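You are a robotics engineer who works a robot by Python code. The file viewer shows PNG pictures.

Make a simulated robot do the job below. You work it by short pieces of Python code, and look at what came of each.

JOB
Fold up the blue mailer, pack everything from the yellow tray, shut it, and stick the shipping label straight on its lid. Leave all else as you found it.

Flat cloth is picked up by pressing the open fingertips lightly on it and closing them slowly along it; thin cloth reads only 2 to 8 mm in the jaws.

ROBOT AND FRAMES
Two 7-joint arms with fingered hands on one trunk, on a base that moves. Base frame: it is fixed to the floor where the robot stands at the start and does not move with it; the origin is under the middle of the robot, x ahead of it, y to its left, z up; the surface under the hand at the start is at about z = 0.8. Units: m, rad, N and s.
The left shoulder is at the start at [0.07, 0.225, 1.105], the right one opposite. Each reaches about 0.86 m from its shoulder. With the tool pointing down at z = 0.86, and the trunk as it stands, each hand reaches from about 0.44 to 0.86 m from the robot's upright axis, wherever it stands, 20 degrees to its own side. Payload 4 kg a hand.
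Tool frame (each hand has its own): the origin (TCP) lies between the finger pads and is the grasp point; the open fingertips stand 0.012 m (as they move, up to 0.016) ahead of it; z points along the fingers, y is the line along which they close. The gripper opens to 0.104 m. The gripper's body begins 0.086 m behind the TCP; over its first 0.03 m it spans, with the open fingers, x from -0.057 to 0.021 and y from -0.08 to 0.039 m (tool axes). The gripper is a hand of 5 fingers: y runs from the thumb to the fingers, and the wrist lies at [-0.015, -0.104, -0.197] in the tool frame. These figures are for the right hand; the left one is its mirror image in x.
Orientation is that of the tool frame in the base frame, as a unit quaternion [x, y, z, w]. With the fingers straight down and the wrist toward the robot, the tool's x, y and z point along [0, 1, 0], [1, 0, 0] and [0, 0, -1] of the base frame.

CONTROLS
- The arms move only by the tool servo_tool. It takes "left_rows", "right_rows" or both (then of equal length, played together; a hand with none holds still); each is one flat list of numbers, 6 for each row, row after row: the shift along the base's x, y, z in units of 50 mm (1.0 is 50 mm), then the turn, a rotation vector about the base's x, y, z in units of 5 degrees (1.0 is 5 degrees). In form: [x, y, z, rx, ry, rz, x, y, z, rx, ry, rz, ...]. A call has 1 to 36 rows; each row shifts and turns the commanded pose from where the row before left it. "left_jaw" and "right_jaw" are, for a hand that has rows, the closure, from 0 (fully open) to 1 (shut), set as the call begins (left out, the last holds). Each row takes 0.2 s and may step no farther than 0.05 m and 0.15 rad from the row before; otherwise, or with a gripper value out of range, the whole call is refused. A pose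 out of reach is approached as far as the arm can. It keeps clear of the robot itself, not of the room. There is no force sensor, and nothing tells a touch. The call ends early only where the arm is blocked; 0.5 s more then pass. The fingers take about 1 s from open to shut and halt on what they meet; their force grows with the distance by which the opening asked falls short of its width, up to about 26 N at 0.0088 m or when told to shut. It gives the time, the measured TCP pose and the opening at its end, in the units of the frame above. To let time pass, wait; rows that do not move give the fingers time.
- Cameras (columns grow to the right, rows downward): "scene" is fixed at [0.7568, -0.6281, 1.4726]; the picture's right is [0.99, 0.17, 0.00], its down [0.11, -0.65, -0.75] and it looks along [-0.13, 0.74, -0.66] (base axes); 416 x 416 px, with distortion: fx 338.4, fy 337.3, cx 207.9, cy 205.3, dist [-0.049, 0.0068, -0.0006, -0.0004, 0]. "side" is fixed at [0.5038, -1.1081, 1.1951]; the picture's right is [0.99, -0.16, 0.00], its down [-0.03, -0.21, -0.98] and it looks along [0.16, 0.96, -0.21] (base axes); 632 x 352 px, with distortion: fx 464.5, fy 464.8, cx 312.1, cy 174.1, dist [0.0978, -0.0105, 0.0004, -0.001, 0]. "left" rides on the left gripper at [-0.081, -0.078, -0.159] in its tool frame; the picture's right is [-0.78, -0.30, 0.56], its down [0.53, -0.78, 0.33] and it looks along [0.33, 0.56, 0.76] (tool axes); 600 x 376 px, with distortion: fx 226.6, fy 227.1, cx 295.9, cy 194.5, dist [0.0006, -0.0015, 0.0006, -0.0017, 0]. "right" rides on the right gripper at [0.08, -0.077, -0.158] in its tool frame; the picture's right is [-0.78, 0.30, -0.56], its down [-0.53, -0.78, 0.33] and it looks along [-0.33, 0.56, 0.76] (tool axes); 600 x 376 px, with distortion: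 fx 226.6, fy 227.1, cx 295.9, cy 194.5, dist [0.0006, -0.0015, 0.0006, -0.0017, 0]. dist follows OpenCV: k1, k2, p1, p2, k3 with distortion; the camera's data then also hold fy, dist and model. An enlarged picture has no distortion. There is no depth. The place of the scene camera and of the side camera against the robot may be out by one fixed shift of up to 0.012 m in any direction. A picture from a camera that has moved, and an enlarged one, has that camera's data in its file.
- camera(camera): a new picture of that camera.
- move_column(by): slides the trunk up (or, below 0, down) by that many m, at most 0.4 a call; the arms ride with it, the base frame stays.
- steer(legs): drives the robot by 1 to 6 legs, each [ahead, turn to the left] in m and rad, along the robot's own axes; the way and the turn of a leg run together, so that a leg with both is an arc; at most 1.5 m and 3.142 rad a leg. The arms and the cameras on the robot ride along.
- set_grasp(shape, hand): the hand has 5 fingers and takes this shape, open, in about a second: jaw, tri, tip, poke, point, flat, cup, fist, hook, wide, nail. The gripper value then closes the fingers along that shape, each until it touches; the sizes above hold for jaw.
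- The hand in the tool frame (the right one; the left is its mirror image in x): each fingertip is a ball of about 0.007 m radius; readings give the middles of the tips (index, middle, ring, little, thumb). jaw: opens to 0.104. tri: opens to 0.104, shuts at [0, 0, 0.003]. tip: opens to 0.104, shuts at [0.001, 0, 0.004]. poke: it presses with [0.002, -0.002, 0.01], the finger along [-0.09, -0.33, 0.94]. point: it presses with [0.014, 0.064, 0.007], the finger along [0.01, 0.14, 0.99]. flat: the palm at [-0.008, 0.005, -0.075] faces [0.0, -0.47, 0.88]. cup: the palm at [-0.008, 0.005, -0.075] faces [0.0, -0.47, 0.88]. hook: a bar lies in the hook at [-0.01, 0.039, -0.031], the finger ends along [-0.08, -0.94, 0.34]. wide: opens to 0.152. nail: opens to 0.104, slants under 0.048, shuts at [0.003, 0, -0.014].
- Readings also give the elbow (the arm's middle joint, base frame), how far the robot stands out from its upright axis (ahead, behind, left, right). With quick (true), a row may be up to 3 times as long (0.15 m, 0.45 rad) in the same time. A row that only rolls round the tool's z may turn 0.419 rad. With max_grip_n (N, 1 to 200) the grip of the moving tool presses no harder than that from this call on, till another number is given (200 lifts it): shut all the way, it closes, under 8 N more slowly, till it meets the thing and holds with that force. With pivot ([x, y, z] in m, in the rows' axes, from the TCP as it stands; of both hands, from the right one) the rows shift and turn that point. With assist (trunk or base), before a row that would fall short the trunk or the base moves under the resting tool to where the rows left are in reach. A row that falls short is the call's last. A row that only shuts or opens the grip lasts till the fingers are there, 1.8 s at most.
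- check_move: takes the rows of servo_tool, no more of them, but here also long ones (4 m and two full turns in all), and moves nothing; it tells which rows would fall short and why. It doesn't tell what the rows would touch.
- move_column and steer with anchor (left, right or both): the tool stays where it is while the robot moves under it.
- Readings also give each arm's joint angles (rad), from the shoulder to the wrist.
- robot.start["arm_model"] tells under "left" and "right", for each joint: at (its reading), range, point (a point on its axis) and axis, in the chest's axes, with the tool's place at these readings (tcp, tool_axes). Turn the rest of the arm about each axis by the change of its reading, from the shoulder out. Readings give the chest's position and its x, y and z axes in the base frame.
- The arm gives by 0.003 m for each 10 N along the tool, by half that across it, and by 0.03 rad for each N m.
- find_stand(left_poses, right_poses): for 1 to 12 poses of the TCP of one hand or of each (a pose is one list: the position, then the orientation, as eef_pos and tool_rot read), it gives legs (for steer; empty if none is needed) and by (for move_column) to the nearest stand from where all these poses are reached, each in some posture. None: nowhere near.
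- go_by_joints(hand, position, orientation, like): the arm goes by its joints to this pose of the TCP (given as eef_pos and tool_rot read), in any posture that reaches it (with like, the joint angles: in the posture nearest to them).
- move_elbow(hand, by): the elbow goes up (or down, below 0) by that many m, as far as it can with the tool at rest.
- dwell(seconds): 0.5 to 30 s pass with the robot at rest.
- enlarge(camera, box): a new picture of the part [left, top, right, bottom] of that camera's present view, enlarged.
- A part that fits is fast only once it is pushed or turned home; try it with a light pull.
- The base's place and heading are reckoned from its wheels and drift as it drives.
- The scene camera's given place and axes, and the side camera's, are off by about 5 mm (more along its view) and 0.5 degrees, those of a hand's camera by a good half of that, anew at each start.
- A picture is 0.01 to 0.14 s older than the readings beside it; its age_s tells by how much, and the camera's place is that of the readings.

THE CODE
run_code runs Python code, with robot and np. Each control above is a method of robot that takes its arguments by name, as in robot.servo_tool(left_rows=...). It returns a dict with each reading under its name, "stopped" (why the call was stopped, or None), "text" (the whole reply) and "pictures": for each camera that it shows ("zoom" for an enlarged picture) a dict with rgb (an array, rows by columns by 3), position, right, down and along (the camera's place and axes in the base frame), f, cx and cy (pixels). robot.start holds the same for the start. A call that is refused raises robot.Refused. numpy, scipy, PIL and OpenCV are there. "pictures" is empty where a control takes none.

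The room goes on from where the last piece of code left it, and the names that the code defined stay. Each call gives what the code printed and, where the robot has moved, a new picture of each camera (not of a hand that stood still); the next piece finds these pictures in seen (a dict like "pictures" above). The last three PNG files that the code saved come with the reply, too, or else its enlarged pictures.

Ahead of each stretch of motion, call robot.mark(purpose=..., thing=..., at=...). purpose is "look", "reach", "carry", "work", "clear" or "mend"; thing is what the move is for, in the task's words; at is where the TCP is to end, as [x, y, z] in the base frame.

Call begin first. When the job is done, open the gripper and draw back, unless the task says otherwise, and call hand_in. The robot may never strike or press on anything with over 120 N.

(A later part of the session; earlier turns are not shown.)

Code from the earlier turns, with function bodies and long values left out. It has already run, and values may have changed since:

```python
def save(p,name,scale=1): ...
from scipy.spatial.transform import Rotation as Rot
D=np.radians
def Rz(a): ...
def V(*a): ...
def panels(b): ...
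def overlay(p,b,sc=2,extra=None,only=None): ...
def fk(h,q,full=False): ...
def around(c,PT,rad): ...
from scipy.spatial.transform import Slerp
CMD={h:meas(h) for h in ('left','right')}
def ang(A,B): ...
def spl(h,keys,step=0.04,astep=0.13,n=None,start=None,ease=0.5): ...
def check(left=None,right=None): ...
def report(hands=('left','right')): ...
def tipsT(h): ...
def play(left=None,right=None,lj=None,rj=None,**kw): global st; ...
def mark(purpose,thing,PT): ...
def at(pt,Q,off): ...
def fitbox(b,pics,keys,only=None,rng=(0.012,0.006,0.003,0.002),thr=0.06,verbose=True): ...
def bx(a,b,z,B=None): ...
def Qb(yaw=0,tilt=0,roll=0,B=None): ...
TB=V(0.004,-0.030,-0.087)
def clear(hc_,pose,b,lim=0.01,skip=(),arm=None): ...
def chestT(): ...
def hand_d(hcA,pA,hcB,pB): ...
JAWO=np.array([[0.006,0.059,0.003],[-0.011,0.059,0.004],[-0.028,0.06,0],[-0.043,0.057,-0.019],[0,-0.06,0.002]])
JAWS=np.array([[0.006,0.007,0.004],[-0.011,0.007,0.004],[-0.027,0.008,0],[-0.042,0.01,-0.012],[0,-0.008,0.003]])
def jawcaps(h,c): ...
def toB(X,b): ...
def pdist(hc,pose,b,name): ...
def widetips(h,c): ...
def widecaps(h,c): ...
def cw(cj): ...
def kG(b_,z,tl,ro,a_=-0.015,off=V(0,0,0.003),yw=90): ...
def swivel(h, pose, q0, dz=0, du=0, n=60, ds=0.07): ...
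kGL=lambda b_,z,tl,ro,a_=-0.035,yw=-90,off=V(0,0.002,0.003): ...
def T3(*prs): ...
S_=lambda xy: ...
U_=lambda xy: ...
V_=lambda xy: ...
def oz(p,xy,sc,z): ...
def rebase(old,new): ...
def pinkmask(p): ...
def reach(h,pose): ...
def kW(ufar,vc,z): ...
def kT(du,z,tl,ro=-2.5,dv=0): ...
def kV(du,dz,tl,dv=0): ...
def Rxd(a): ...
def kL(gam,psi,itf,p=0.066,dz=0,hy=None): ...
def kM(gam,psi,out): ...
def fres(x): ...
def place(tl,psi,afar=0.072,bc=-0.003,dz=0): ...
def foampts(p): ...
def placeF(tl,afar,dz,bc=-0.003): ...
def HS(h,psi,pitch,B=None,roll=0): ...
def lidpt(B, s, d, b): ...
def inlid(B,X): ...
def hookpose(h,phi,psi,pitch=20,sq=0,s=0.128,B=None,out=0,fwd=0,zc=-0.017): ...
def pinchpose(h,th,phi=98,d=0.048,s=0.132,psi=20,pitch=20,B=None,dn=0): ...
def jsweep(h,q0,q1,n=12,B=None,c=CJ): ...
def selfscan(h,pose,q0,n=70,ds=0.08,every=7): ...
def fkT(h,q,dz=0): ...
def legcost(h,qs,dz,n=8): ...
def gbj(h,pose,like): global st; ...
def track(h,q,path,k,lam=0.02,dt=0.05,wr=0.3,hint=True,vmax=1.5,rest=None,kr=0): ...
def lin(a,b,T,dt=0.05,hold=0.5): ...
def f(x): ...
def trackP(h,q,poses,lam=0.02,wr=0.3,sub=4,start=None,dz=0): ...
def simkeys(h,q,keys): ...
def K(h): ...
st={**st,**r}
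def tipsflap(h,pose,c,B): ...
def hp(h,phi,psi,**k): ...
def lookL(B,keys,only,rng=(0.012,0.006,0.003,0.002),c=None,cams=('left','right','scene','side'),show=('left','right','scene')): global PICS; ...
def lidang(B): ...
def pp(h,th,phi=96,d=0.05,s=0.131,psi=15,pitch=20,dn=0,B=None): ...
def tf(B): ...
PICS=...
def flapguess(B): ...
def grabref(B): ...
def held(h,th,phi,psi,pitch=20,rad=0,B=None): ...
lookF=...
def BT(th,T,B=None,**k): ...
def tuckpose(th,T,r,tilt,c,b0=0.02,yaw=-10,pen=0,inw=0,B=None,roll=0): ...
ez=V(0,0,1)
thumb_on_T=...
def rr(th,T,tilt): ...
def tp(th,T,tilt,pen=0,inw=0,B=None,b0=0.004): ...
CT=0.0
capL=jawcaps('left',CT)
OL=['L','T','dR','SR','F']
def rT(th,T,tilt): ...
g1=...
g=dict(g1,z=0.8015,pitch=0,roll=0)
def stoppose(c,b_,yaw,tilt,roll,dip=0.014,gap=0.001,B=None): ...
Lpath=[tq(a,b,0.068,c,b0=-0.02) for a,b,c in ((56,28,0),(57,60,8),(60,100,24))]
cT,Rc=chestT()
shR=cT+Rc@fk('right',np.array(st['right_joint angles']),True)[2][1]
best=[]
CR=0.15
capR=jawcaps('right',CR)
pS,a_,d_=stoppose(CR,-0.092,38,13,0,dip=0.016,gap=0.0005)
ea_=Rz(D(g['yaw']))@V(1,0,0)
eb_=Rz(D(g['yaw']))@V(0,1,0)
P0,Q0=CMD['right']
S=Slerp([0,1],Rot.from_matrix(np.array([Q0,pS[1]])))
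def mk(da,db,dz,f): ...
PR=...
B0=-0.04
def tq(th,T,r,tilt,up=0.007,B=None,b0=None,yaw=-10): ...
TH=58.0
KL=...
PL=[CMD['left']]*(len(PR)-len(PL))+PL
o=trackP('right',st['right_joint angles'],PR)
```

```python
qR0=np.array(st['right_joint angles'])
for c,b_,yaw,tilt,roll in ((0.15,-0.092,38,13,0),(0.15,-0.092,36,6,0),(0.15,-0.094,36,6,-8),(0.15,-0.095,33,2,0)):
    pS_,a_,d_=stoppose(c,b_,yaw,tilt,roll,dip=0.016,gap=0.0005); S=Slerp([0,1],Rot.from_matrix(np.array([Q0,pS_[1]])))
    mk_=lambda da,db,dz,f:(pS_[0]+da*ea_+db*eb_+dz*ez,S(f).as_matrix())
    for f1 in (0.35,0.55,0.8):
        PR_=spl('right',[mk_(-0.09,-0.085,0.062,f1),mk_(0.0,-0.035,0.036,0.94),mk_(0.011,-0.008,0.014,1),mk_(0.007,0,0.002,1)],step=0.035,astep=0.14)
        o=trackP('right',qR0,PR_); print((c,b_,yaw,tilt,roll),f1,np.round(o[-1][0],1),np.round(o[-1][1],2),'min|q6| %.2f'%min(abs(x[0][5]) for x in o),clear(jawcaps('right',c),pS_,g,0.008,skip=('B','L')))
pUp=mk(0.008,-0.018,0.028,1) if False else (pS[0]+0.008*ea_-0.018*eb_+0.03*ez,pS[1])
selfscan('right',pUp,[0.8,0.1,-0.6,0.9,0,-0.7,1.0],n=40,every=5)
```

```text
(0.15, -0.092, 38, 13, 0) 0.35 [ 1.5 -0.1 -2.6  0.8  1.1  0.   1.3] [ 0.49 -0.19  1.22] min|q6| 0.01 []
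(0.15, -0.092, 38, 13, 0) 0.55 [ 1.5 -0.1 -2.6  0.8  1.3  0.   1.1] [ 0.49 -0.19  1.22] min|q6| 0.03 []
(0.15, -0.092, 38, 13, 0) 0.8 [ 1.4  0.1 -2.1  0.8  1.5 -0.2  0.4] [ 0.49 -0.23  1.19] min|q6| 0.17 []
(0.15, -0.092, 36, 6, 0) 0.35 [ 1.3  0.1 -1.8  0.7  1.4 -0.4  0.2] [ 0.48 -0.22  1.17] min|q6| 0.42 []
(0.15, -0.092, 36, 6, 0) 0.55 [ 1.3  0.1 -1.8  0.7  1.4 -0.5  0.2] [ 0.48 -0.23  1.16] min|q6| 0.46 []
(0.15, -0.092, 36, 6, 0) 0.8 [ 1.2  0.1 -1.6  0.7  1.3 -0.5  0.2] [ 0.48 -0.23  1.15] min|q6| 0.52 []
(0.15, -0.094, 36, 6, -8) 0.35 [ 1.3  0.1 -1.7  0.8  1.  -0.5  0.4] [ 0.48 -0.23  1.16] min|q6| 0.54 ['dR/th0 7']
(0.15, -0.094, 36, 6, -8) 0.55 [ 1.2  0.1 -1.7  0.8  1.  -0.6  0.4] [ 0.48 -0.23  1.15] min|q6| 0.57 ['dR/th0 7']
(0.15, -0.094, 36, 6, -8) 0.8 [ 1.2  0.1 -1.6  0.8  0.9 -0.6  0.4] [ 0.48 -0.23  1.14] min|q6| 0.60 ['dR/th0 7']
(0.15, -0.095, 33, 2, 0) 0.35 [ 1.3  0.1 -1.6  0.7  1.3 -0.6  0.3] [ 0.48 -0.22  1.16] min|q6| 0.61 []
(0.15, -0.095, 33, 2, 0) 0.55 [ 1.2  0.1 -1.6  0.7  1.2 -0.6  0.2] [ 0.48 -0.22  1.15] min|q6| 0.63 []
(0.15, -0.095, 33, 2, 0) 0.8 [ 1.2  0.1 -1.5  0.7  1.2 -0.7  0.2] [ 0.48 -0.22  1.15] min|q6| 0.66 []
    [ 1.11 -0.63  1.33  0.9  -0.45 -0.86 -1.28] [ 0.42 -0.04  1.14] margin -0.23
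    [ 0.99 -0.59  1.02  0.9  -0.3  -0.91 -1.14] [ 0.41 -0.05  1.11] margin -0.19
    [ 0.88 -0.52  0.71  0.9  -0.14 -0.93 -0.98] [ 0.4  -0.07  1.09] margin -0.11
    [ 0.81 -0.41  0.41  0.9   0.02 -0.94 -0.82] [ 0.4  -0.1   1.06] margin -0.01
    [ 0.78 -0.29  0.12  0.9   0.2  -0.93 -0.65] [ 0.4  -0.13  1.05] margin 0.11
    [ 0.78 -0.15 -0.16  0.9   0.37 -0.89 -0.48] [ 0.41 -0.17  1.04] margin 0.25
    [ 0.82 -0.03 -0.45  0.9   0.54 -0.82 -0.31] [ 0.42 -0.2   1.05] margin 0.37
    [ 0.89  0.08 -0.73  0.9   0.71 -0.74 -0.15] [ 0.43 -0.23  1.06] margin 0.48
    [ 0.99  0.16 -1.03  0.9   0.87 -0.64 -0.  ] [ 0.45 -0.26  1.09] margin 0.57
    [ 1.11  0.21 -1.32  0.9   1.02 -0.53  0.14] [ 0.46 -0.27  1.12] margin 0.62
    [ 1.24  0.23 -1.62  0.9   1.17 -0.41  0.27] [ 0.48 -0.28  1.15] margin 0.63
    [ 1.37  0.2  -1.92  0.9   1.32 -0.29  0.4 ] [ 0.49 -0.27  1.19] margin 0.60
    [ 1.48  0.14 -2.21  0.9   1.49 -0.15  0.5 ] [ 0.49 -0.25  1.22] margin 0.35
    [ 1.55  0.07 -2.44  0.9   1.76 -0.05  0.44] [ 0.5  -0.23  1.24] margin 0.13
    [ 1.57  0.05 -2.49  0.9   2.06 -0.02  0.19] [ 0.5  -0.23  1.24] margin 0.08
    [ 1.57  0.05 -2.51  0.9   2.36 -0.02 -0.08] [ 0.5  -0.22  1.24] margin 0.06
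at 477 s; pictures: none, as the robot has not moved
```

```python
pS,a_,d_=stoppose(CR,-0.094,36,7,-5,dip=0.016,gap=0.0005); print(np.round(pS[0],3),a_,d_[:2],clear(capR,pS,g,0.012))
S=Slerp([0,1],Rot.from_matrix(np.array([Q0,pS[1]])))
PR=spl('right',[mk(-0.09,-0.085,0.066,0.75),mk(0.0,-0.035,0.038,0.97),mk(0.011,-0.008,0.014,1),mk(0.007,0,0.002,1)],step=0.03,astep=0.14)+[mk(0.003,0,0,1),pS]
PL=spl('left',KL,n=11); PL=[CMD['left']]*(len(PR)-len(PL))+PL
print([c for c in (clear(capR,p,g,0.007) for p in PR) if c],[hand_d(capL,q,capR,p) for p,q in zip(PR,PL)][::3])
if check(PL,PR):
    mark('mend','mailer, to steady it for the tuck flap',pS[0])
    play(PL,PR,rj=cw(CR)); report()
    g1=lookF(dict(g,L=58.5,T=29),keys=('u','v','z','yaw','L','pitch','roll','T'),guess=False,show=('left','right','scene'),c=V(0.74,0.13,0.93)); thumb_on_T(g1)
```

```text
[0.812 0.019 0.866] 0.10299999999999998 (np.float64(-3.812406407175577e-05), np.str_('idx1')) ['B/idx1 -0', 'B/idx2 1', 'L/idx1 -0', 'L/idx2 1', 'dR/th0 10', 'SR/th1 11', 'bR/th1 11']
[['B/idx1 3', 'B/idx2 4', 'L/idx1 3', 'L/idx2 4'], ['B/idx1 -0', 'B/idx2 1', 'L/idx1 -0', 'L/idx2 1']] ['cam/cam 172', 'cam/cam 148', 'cam/cam 113', 'cam/cam 93', 'idx0/cam 86', 'idx0/cam 35']
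check(18 rows): every row is in reach
t 481.3 stopped None chest z 1.2588
  left T [0.6855 0.1053 0.9989] err mm [-0.5  0.7  2.4] rot deg [-0.2  0.1 -0.2] gap 0.105 q [0.993, 0.543, -0.997, 1.768, 0.684, -1.401, 0.735] elb [0.41 0.39 1.11]
    tips tool [[-0.0061, 0.0593, 0.0034], [0.0115, 0.0599, 0.0043], [0.0278, 0.0598, 0.0009], [0.0428, 0.0571, -0.0195], [0.0002, -0.0596, 0.0023]]
  right T [0.8143 0.0198 0.8663] err mm [ 1.9  1.2 -0.1] rot deg [ 0.6 -0.6 -0.1] gap 0.089 q [1.232, 0.122, -1.655, 0.841, 0.984, -0.529, 0.447] elb [ 0.48 -0.24  1.15]
    tips tool [[0.006, 0.051, 0.0039], [-0.0106, 0.051, 0.0042], [-0.0271, 0.0519, -0.0003], [-0.0434, 0.0517, -0.0162], [-0.0001, -0.0519, 0.0028]]
{'u': 0.7563, 'v': 0.1488, 'z': 0.8016, 'yaw': -3.0, 'L': 58.6, 'pitch': -0.0, 'roll': -0.3, 'T': 25.3} n 422 med |r| mm 0.51
lid 57.8
thumb on tuck: r 0.0710, above face 0.0081, b -0.0366  fingers (s,d): [[0.145, -0.039], [0.141, -0.04], [0.14, -0.045]]
at 481 s; pictures: scene, right, left, side, a.png, b.png, c.png
```

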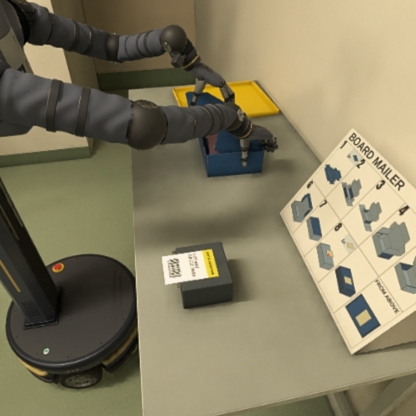

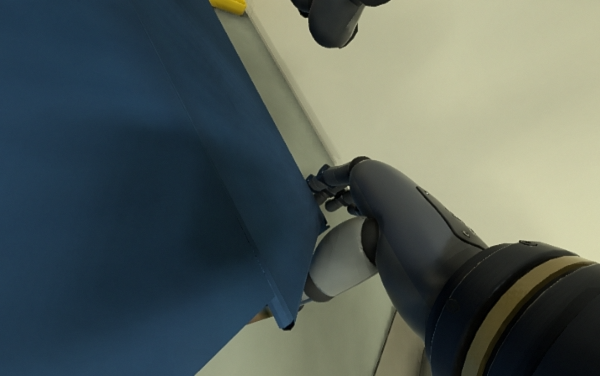

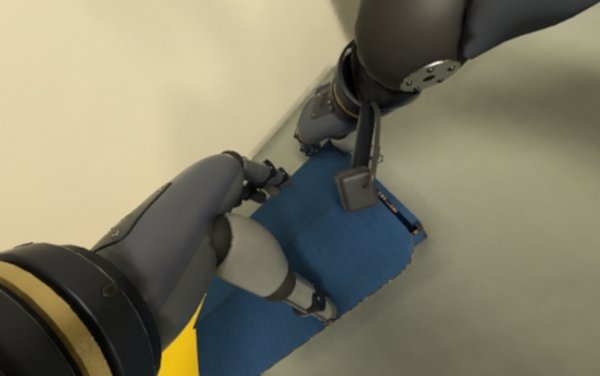

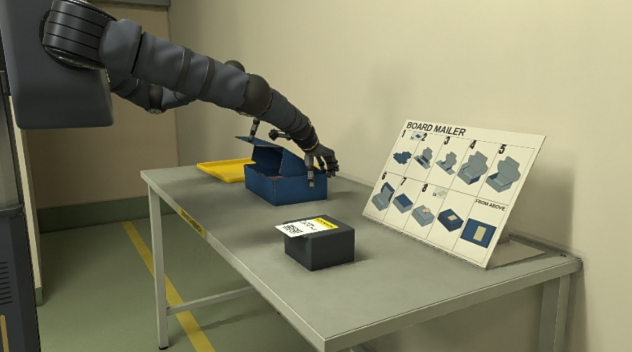

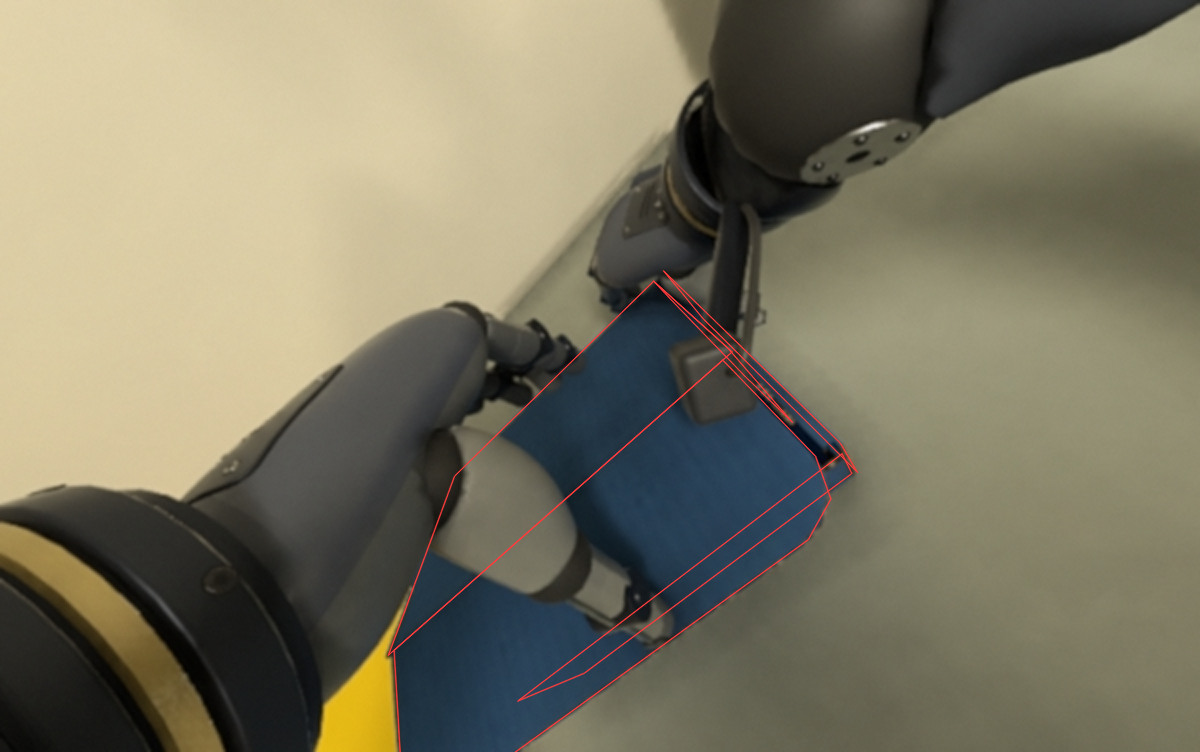

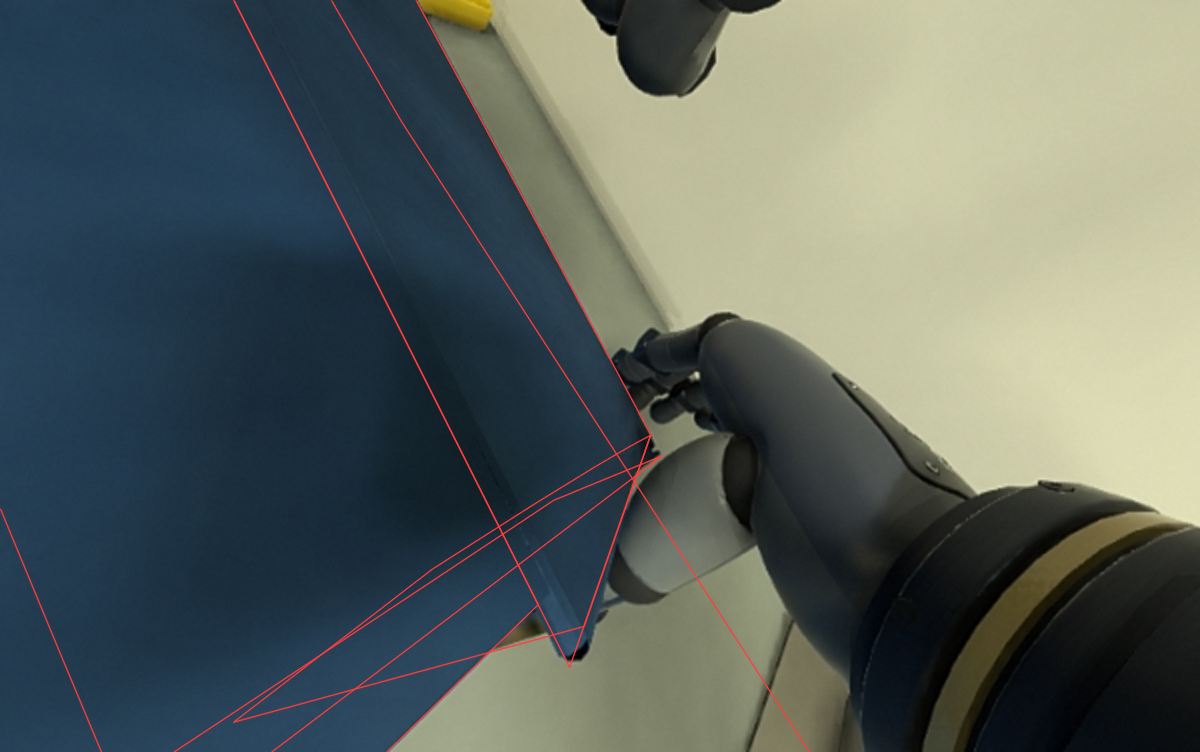

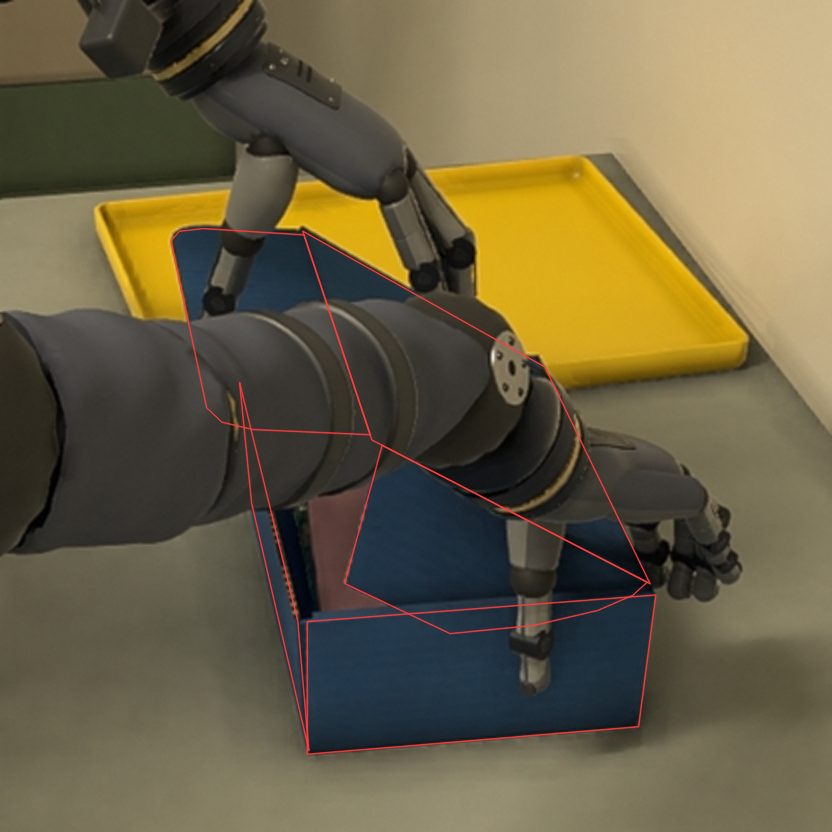

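```python
g=dict(g1,z=0.8015,pitch=0,roll=0,u=0.7556,v=0.1495); B0=-0.0385
def rT(th,T,tilt): return 0.0688-0.007*D(th+T-tilt-83)
print('now vs model',np.round((tq(57.8,25.3,rT(57.8,25.3,0),0,up=0.008)[0]-CMD['left'][0])*1000,1))
seq=[(57.8,28,0,.0075),(57.8,33,0.5,.007),(57.8,40,1.5,.0063),(57.9,48,3.5,.0058),(58,56,6,.0053),(58.1,64,9.5,.005),(58.2,70,12,.0047),(58.3,73,13.5,.0047)]
PL=[tq(a,b,rT(a,b,c),c,up=u_) for a,b,c,u_ in seq]
for p,s_ in zip(PL,seq): print(np.round(toB(p[0]+p[1]@(JAWO[4]*V(-1,1,1)),g),4),clear(capL,p,BT(s_[0],s_[1]),0.014),hand_d(capL,p,capR,CMD['right']))
if check(PL):
    mark('work','tuck flap of the lid',PL[-1][0])
    play(PL); report()
    g1=lookF(dict(g,L=59.5,T=70),keys=('u','v','z','yaw','L','pitch','roll','T'),guess=False,show=('left','side','scene'),c=V(0.74,0.13,0.93)); thumb_on_T(g1)
```

```text
now vs model [ 1.4 -0.5  1.4]
[-0.1253 -0.0385  0.9922] ['T/th2 0'] idx0/cam 40
[-0.1257 -0.0385  0.9858] ['T/th2 -1'] idx0/cam 38
[-0.1253 -0.0385  0.9769] ['T/th2 -1'] idx0/cam 35
[-0.1238 -0.0385  0.9668] ['L/idx2 14', 'T/th2 -2'] idx0/cam 33
[-0.1209 -0.0385  0.9572] ['L/idx2 12', 'L/mid2 13', 'T/th2 -2'] palm/cam 31
[-0.1169 -0.0385  0.9483] ['L/idx2 12', 'L/mid2 13', 'T/th2 -2', 'T/th1 13'] palm/cam 28
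[-0.1131 -0.0385  0.942 ] ['L/idx2 13', 'L/mid2 14', 'T/th2 -3', 'T/th1 12'] palm/cam 27
[-0.1111 -0.0385  0.939 ] ['L/idx2 14', 'T/th2 -3', 'T/th1 11'] palm/cam 26
check(8 rows): every row is in reach
t 483.2 stopped None chest z 1.2593
  left T [0.6977 0.1025 0.9577] err mm [-1.4 -1.3  2.7] rot deg [-0.1  0.4  0.2] gap 0.1031 q [0.836, 0.597, -1.038, 1.82, 0.38, -1.133, 0.853] elb [0.38 0.4  1.08]
    tips tool [[-0.0061, 0.0593, 0.0034], [0.0115, 0.0599, 0.0043], [0.0278, 0.0598, 0.0009], [0.0428, 0.0571, -0.0195], [0.0008, -0.0597, 0.0007]]
  right T [0.8138 0.0189 0.867 ] err mm [1.4 0.3 0.6] rot deg [ 0.6 -0.6 -0.1] gap 0.089 q [1.232, 0.122, -1.655, 0.841, 0.984, -0.529, 0.447] elb [ 0.48 -0.24  1.15]
    tips tool [[0.006, 0.051, 0.0039], [-0.0106, 0.051, 0.0042], [-0.0271, 0.0519, -0.0003], [-0.0434, 0.0517, -0.0162], [-0.0001, -0.0519, 0.0028]]
{'u': 0.7568, 'v': 0.1504, 'z': 0.8019, 'yaw': -3.0, 'L': 60.6, 'pitch': -0.3, 'roll': -0.2, 'T': 67.6} n 265 med |r| mm 0.53
lid 60.1
thumb on tuck: r 0.0591, above face 0.0066, b -0.0406  fingers (s,d): [[0.119, -0.026], [0.115, -0.027], [0.115, -0.031]]
at 483 s; pictures: scene, left, side, a.png, b.png, c.png
```

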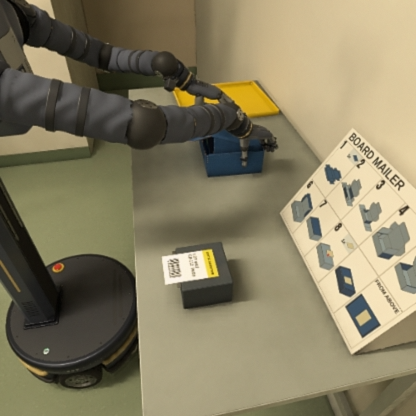

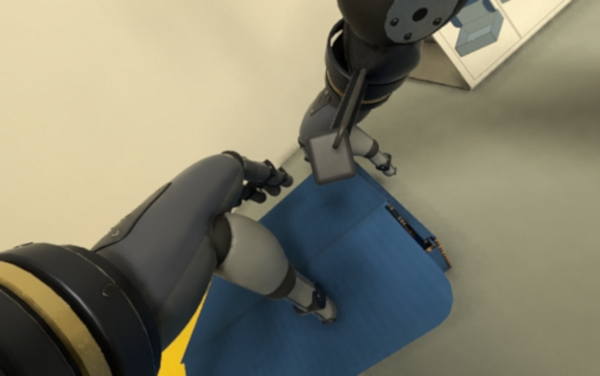

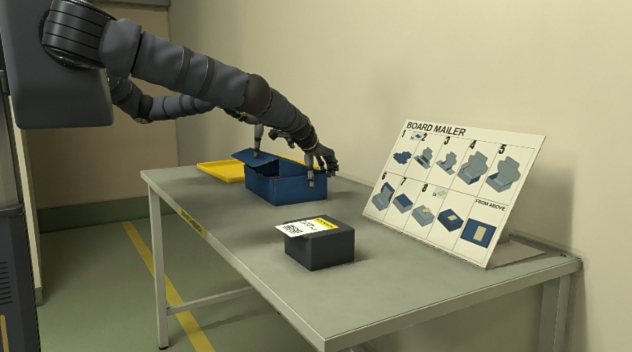

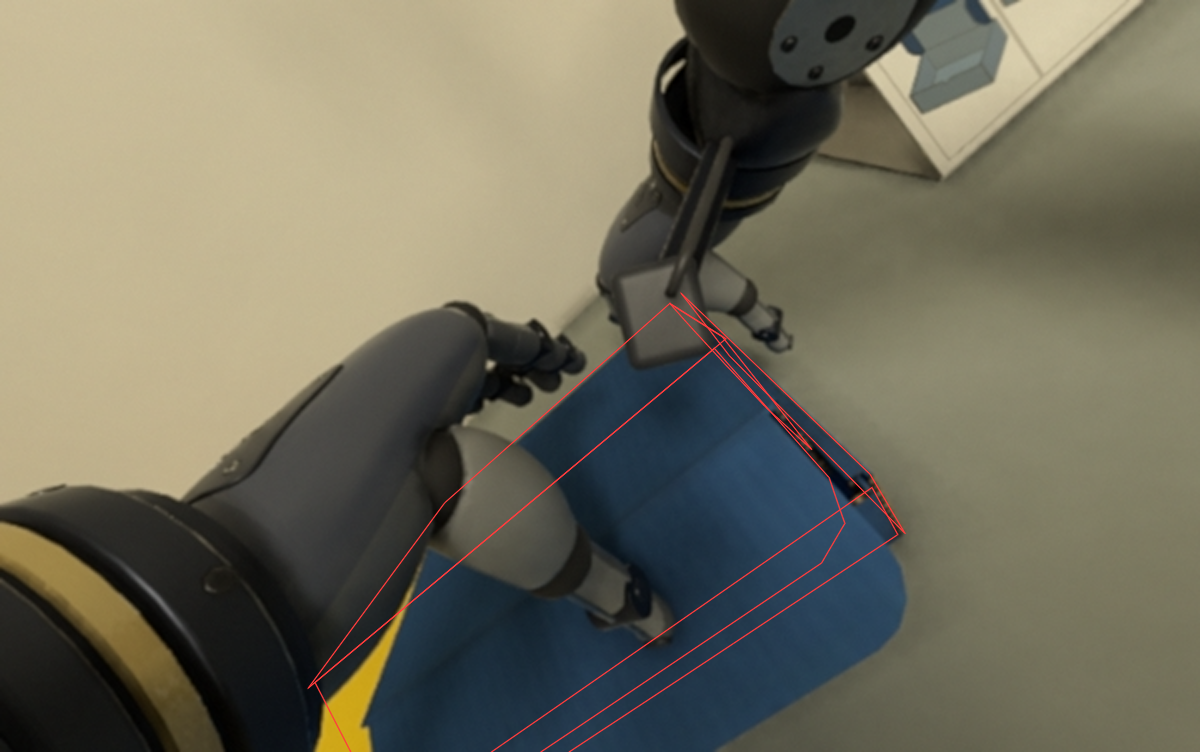

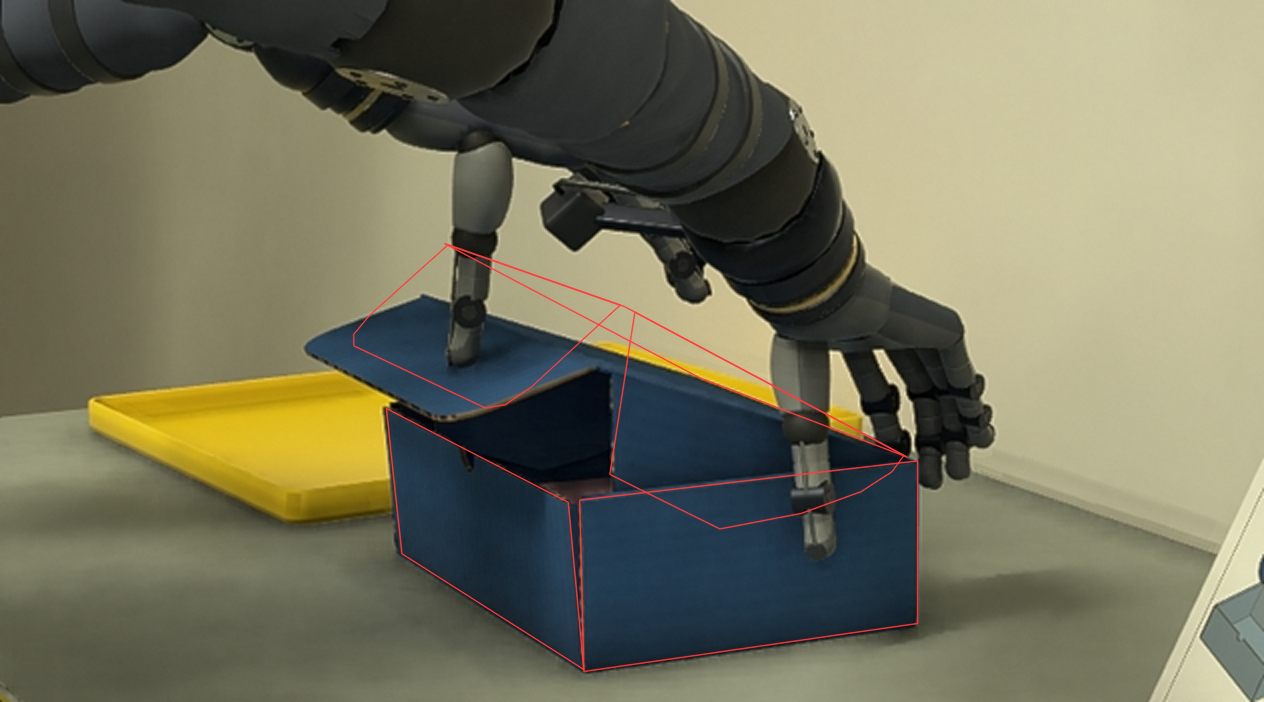

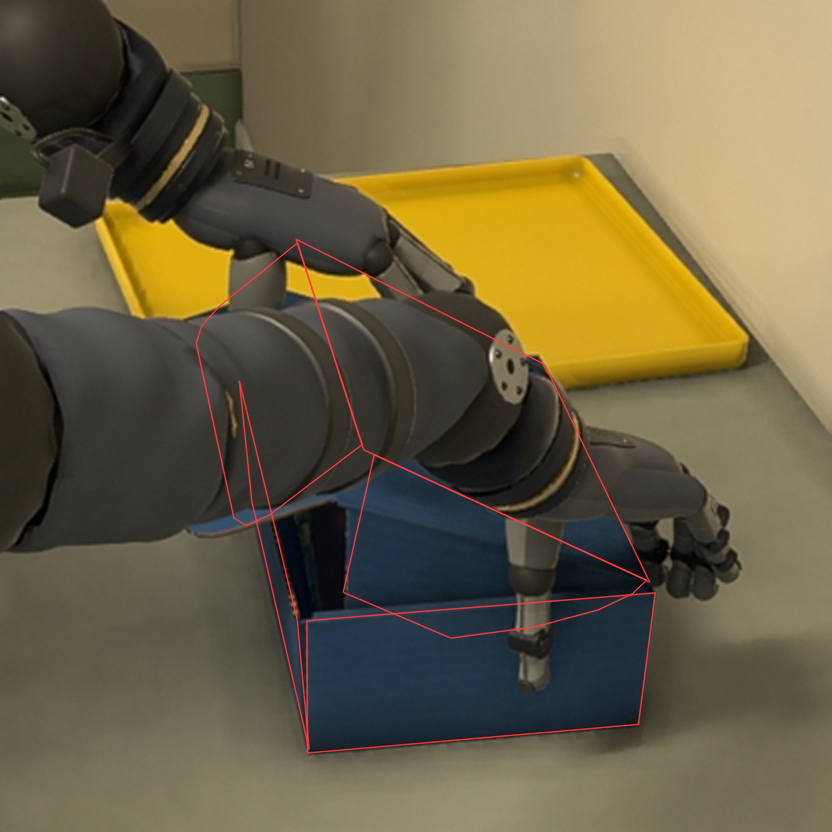

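```python
g1=fitbox(dict(g,L=71,T=40),list(PICS.values()),['u','v','yaw','L','T'],only=['L','T','SR','F'],rng=(0.012,0.006,0.003,0.002)); print(lidang(g1)); thumb_on_T(g1)
save(overlay(PICS['side'],g1,2,only=OL),'a.png'); save(overlay(PICS['left'],g1,2,only=OL),'b.png')
p=around('side',tipsT('left')[4]+V(0,0,0.01),0.06); im=p['rgb'].astype(float); save(np.clip((im/255)**0.6*290,0,255).astype(np.uint8),'c.png',2)
```

```text
{'u': 0.7566, 'v': 0.1505, 'yaw': -2.9, 'L': 71.6, 'T': 32.6} n 338 med |r| mm 0.58
70.80704542519057
thumb on tuck: r 0.0372, above face 0.0083, b -0.0403  fingers (s,d): [[0.112, -0.049], [0.109, -0.049], [0.108, -0.053]]
at 483 s; pictures: a.png, b.png, c.png
```

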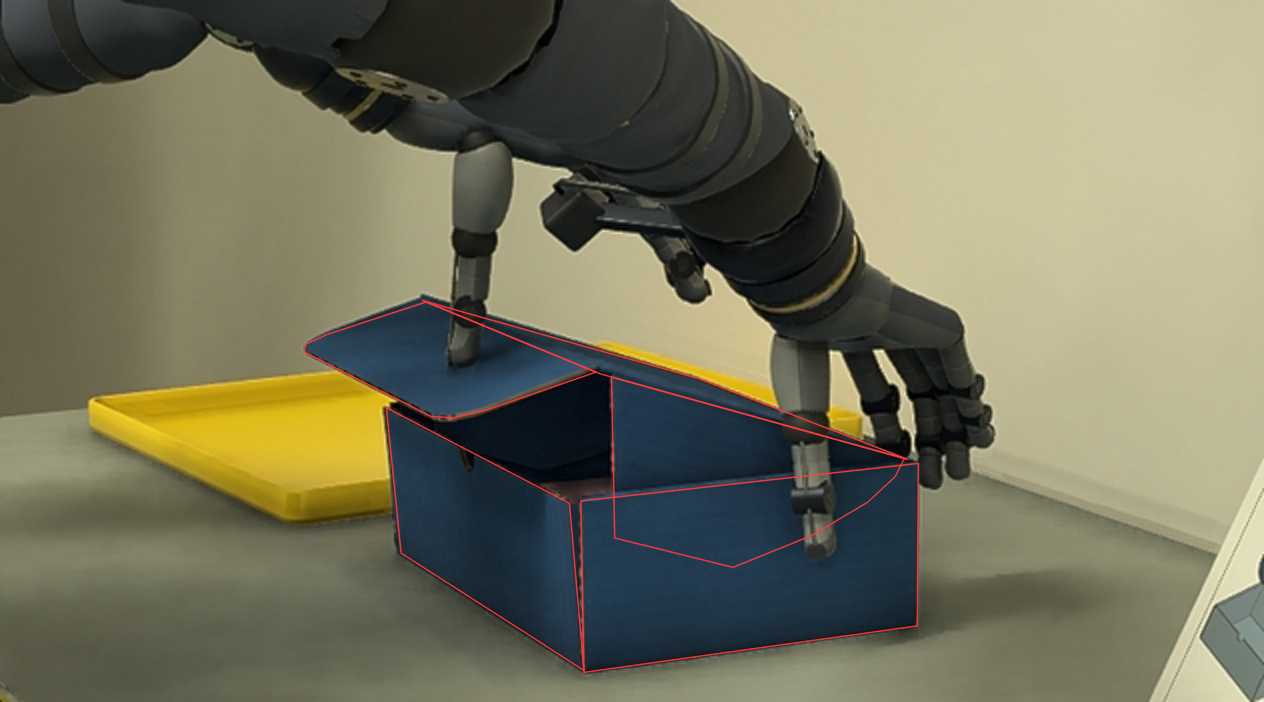

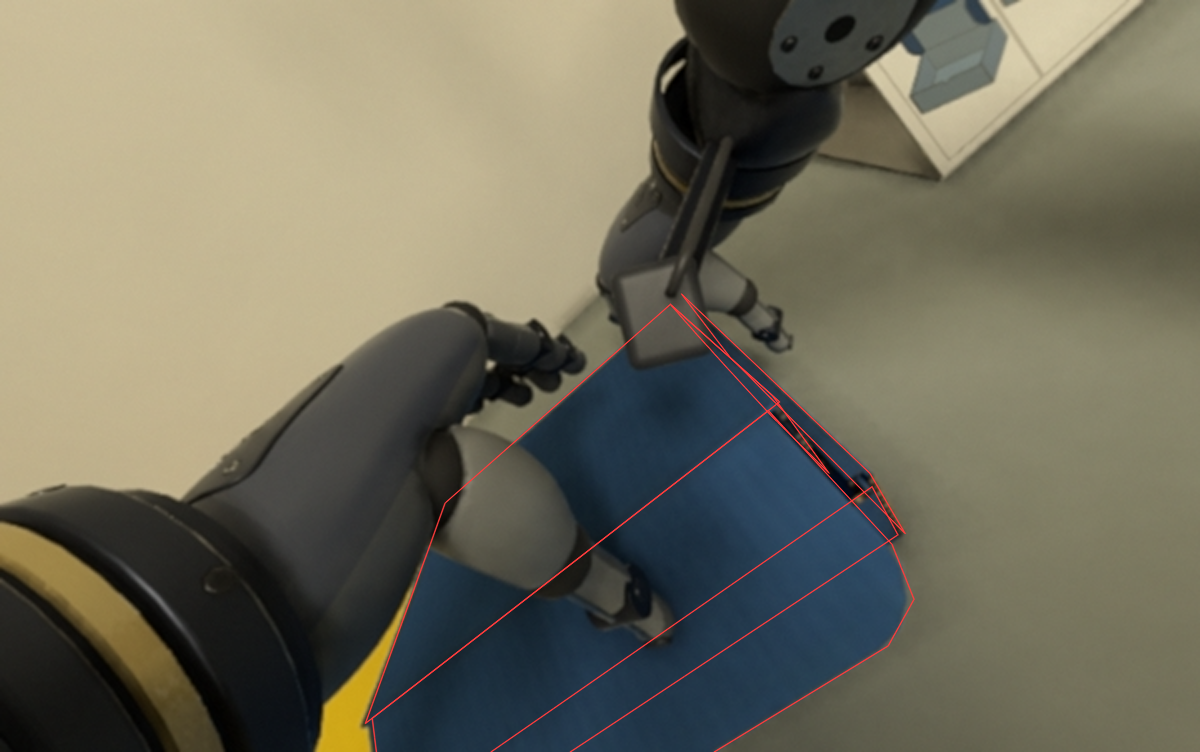

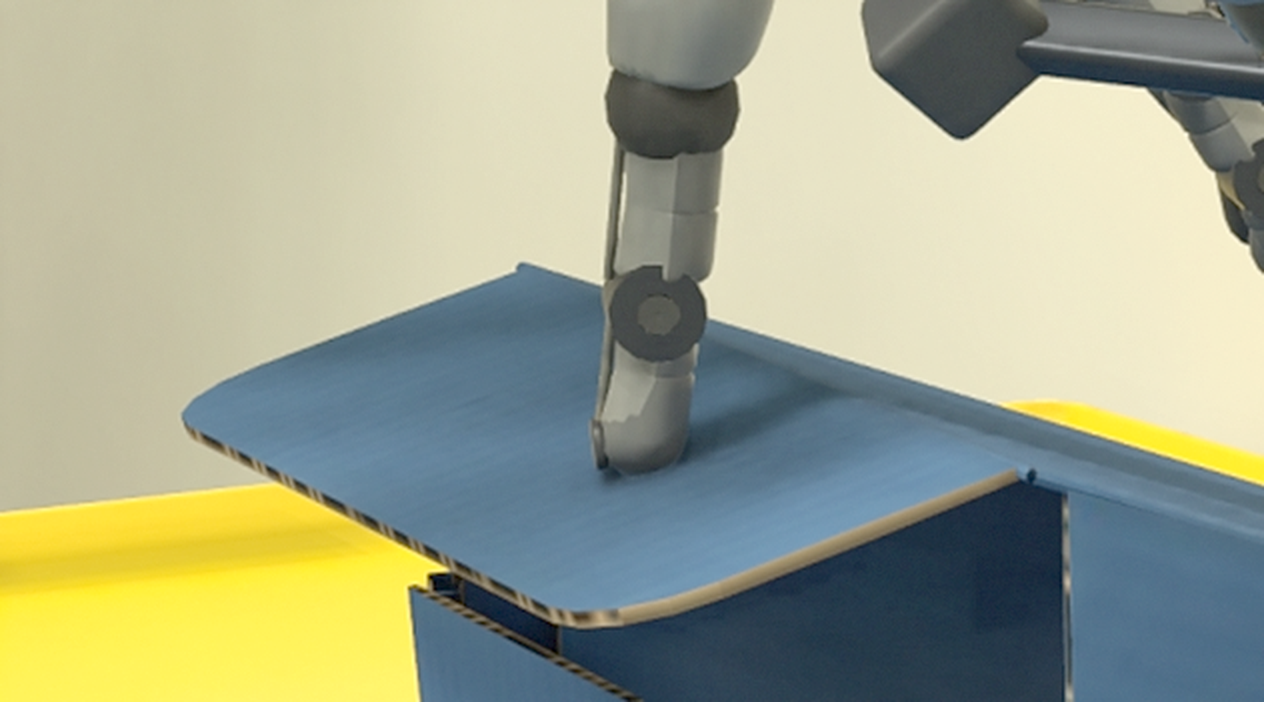

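```python
g=dict(g1,z=0.8015,pitch=0,roll=0,u=0.756,v=0.150,yaw=-2.95)
def padpose(th,T,tilt,cwide,l=0.006,sq=0,b0=-0.045,yaw=-10,roll=-5,B=None,out=0):
    Bq=BT(th,T,B); (o,e1,e2,n),_=panels(Bq)['T']; eb=Rz(D(Bq['yaw']))@V(0,1,0); ea=Rz(D(Bq['yaw']))@V(1,0,0)
    tip=widetips('left',cwide)[4]; slant=np.degrees(np.arctan2(-(tip[1]-TB[1]),tip[2]-TB[2])); gam=D(slant-tilt)
    ax=-np.sin(gam)*ea-np.cos(gam)*ez; no=-np.cos(gam)*ea+np.sin(gam)*ez
    E=o+0.0775*e2-0.0012*n+b0*eb
    return at(E+l*ax+(0.007-sq+out)*no,Qb(yaw,tilt,roll,Bq),tip),Bq,slant-tilt
for cwide in (0.316,0.18):
    cp=widecaps('left',cwide); print('closure',cwide)
    for th,T in ((64,25.5),(62.5,36),(61,48),(59.7,60),(58.8,72),(58.2,84),(58,96),(58,108)):
        for tilt in range(-6,45,2):
            p,Bq,gam=padpose(th,T,tilt,cwide); cl=[x for x in clear(cp,p,Bq,0.006,skip=('dL','dR','B','eFL','eFR')) if not x.startswith(('T/th2','F/th2'))]
            if not cl: break
        print('  ',th,T,'tilt',tilt,'gamma %.0f'%gam,np.round(toB(p[0]+p[1]@widetips('left',cwide)[4],g),4),clear(cp,p,Bq,0.01,skip=('dL','dR','B','eFL','eFR')),hand_d(cp,p,capR,CMD['right']))
```

```text
closure 0.316
   64 25.5 tilt 4 gamma 15 [-0.1527 -0.045   0.9595] ['L/mid2 9', 'L/idx2 10', 'T/th2 -2', 'T/th1 9'] idx0/cam 15
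   62.5 36 tilt 10 gamma 9 [-0.1495 -0.045   0.9506] ['L/mid2 9', 'L/idx2 10', 'T/th2 -2', 'T/th1 9'] idx0/cam 16
   61 48 tilt 16 gamma 3 [-0.1436 -0.045   0.9401] ['L/mid2 8', 'L/idx2 9', 'T/th2 -2', 'T/th1 9'] idx0/cam 17
   59.7 60 tilt 22 gamma -3 [-0.1353 -0.045   0.9295] ['L/mid2 8', 'L/idx2 9', 'T/th2 -1', 'T/th1 8'] idx0/cam 19
   58.8 72 tilt 26 gamma -7 [-0.1249 -0.045   0.9191] ['L/mid2 8', 'L/idx2 8', 'T/th2 -1', 'T/th1 8'] idx0/cam 20
   58.2 84 tilt 28 gamma -9 [-0.1127 -0.045   0.9096] ['L/mid2 7', 'L/idx2 7', 'T/th2 -1', 'T/th1 7'] idx0/cam 22
   58 96 tilt 30 gamma -11 [-0.0988 -0.045   0.9013] ['F/th2 9', 'L/mid2 9', 'L/idx2 9', 'T/th2 -1', 'T/th1 6'] idx0/cam 25
   58 108 tilt 44 gamma -25 [-0.0817 -0.045   0.8944] ['F/th2 8', 'T/th2 -1', 'T/th1 6'] idx0/cam 28
closure 0.18
   64 25.5 tilt -2 gamma 28 [-0.1534 -0.045   0.9615] ['L/mid2 6', 'L/idx2 8', 'T/th2 -1', 'T/th1 8'] idx0/cam 19
   62.5 36 tilt 4 gamma 22 [-0.1504 -0.045   0.9525] ['L/mid2 9', 'T/th2 -1', 'T/th1 8'] idx0/cam 19
   61 48 tilt 8 gamma 18 [-0.1448 -0.045   0.9421] ['L/mid2 8', 'L/idx2 10', 'T/th2 -1', 'T/th1 8'] idx0/cam 19
   59.7 60 tilt 12 gamma 14 [-0.1369 -0.045   0.9317] ['L/mid2 7', 'L/idx2 9', 'T/th2 -1', 'T/th1 7'] idx0/cam 20
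   58.8 72 tilt 16 gamma 10 [-0.1267 -0.045   0.9212] ['L/mid2 9', 'T/th2 -1', 'T/th1 6'] palm/cam 21
   58.2 84 tilt 26 gamma -0 [-0.1138 -0.045   0.9107] ['T/th2 -1', 'T/th1 6'] idx0/cam 23
   58 96 tilt 38 gamma -12 [-0.0986 -0.045   0.9012] ['F/th2 9', 'T/th2 -1', 'T/th1 6'] idx0/cam 26
   58 108 tilt 44 gamma -18 [-0.0827 -0.045   0.8949] ['F/th2 8', 'T/th2 -1', 'T/th1 5'] idx0/cam 28
at 483 s; pictures: none, as the robot has not moved
```

```python
CWL=0.2; capL=widecaps('left',CWL); tipL=widetips('left',CWL)[4]
pPre,_,_=padpose(64,25,0,CWL,b0=-0.04,out=0.008,l=0.002)
Xn=CMD['left'][0]+CMD['left'][1]@(JAWO[4]*V(-1,1,1)); print(np.round(toB(Xn,g),3),np.round(toB(pPre[0]+pPre[1]@tipL,g),3))
S=Slerp([0,1],Rot.from_matrix(np.array([CMD['left'][1],pPre[1]])))
KL=[at(bx(-0.124,-0.039,0.958,g),S(0.25).as_matrix(),tipL),at(bx(-0.136,-0.04,0.978,g),S(0.6).as_matrix(),tipL),at(bx(-0.155,-0.04,0.979,g),S(0.9).as_matrix(),tipL),pPre]
PL=spl('left',KL,n=8)
for p in PL: print(np.round(toB(p[0]+p[1]@tipL,g),3),clear(capL,p,BT(64,25),0.01),hand_d(capL,p,capR,CMD['right']))
if check(PL):
    mark('mend','tuck flap of the lid',PL[-1][0])
    play(PL,lj=CWL); report(('left',))
    OL=['L','T','SR','F']
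    g1=lookF(dict(g,L=64.5,T=25),keys=('u','v','yaw','L','T'),guess=False,show=('left','side','right'),c=V(0.72,0.13,0.93)); thumb_on_T(g1)
```

```text
[-0.112 -0.039  0.939] [-0.159 -0.04   0.969]
[-0.122 -0.038  0.949] ['T/th2 -6', 'T/th1 -2'] palm/cam 30
[-0.124 -0.039  0.957] ['T/th2 -9', 'T/th1 6'] palm/cam 33
[-0.127 -0.039  0.967] ['T/th2 -5'] th0/cam 37
[-0.133 -0.04   0.976] ['T/th2 4'] idx0/cam 38
[-0.141 -0.04   0.979] ['T/th2 7'] idx0/cam 34
[-0.151 -0.04   0.979] ['T/th2 9'] idx0/cam 28
[-0.157 -0.04   0.977] ['T/th2 10'] idx0/cam 24
[-0.159 -0.04   0.969] ['T/th2 7'] idx0/cam 21
check(8 rows): every row is in reach
t 485.4 stopped None chest z 1.2594
  left T [0.6616 0.1034 0.9664] err mm [-0.5  0.6  0. ] rot deg [0.1 0.1 0.1] gap 0.1218 q [0.894, 0.599, -0.993, 1.833, 0.679, -1.312, 0.794] elb [0.39 0.4  1.09]
    tips tool [[-0.006, 0.0671, -0.0015], [0.0105, 0.0675, -0.0006], [0.0269, 0.0682, -0.0032], [0.0431, 0.0647, -0.0253], [0.0, -0.068, -0.0032]]
{'u': 0.7563, 'v': 0.15, 'yaw': -2.9, 'L': 67.4, 'T': 26.1} n 340 med |r| mm 0.56
lid 66.6
thumb on tuck: r 0.0881, above face 0.0179, b -0.0392  fingers (s,d): [[0.141, -0.03], [0.137, -0.029], [0.134, -0.031]]
at 485 s; pictures: scene, left, side, a.png, b.png, c.png
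```

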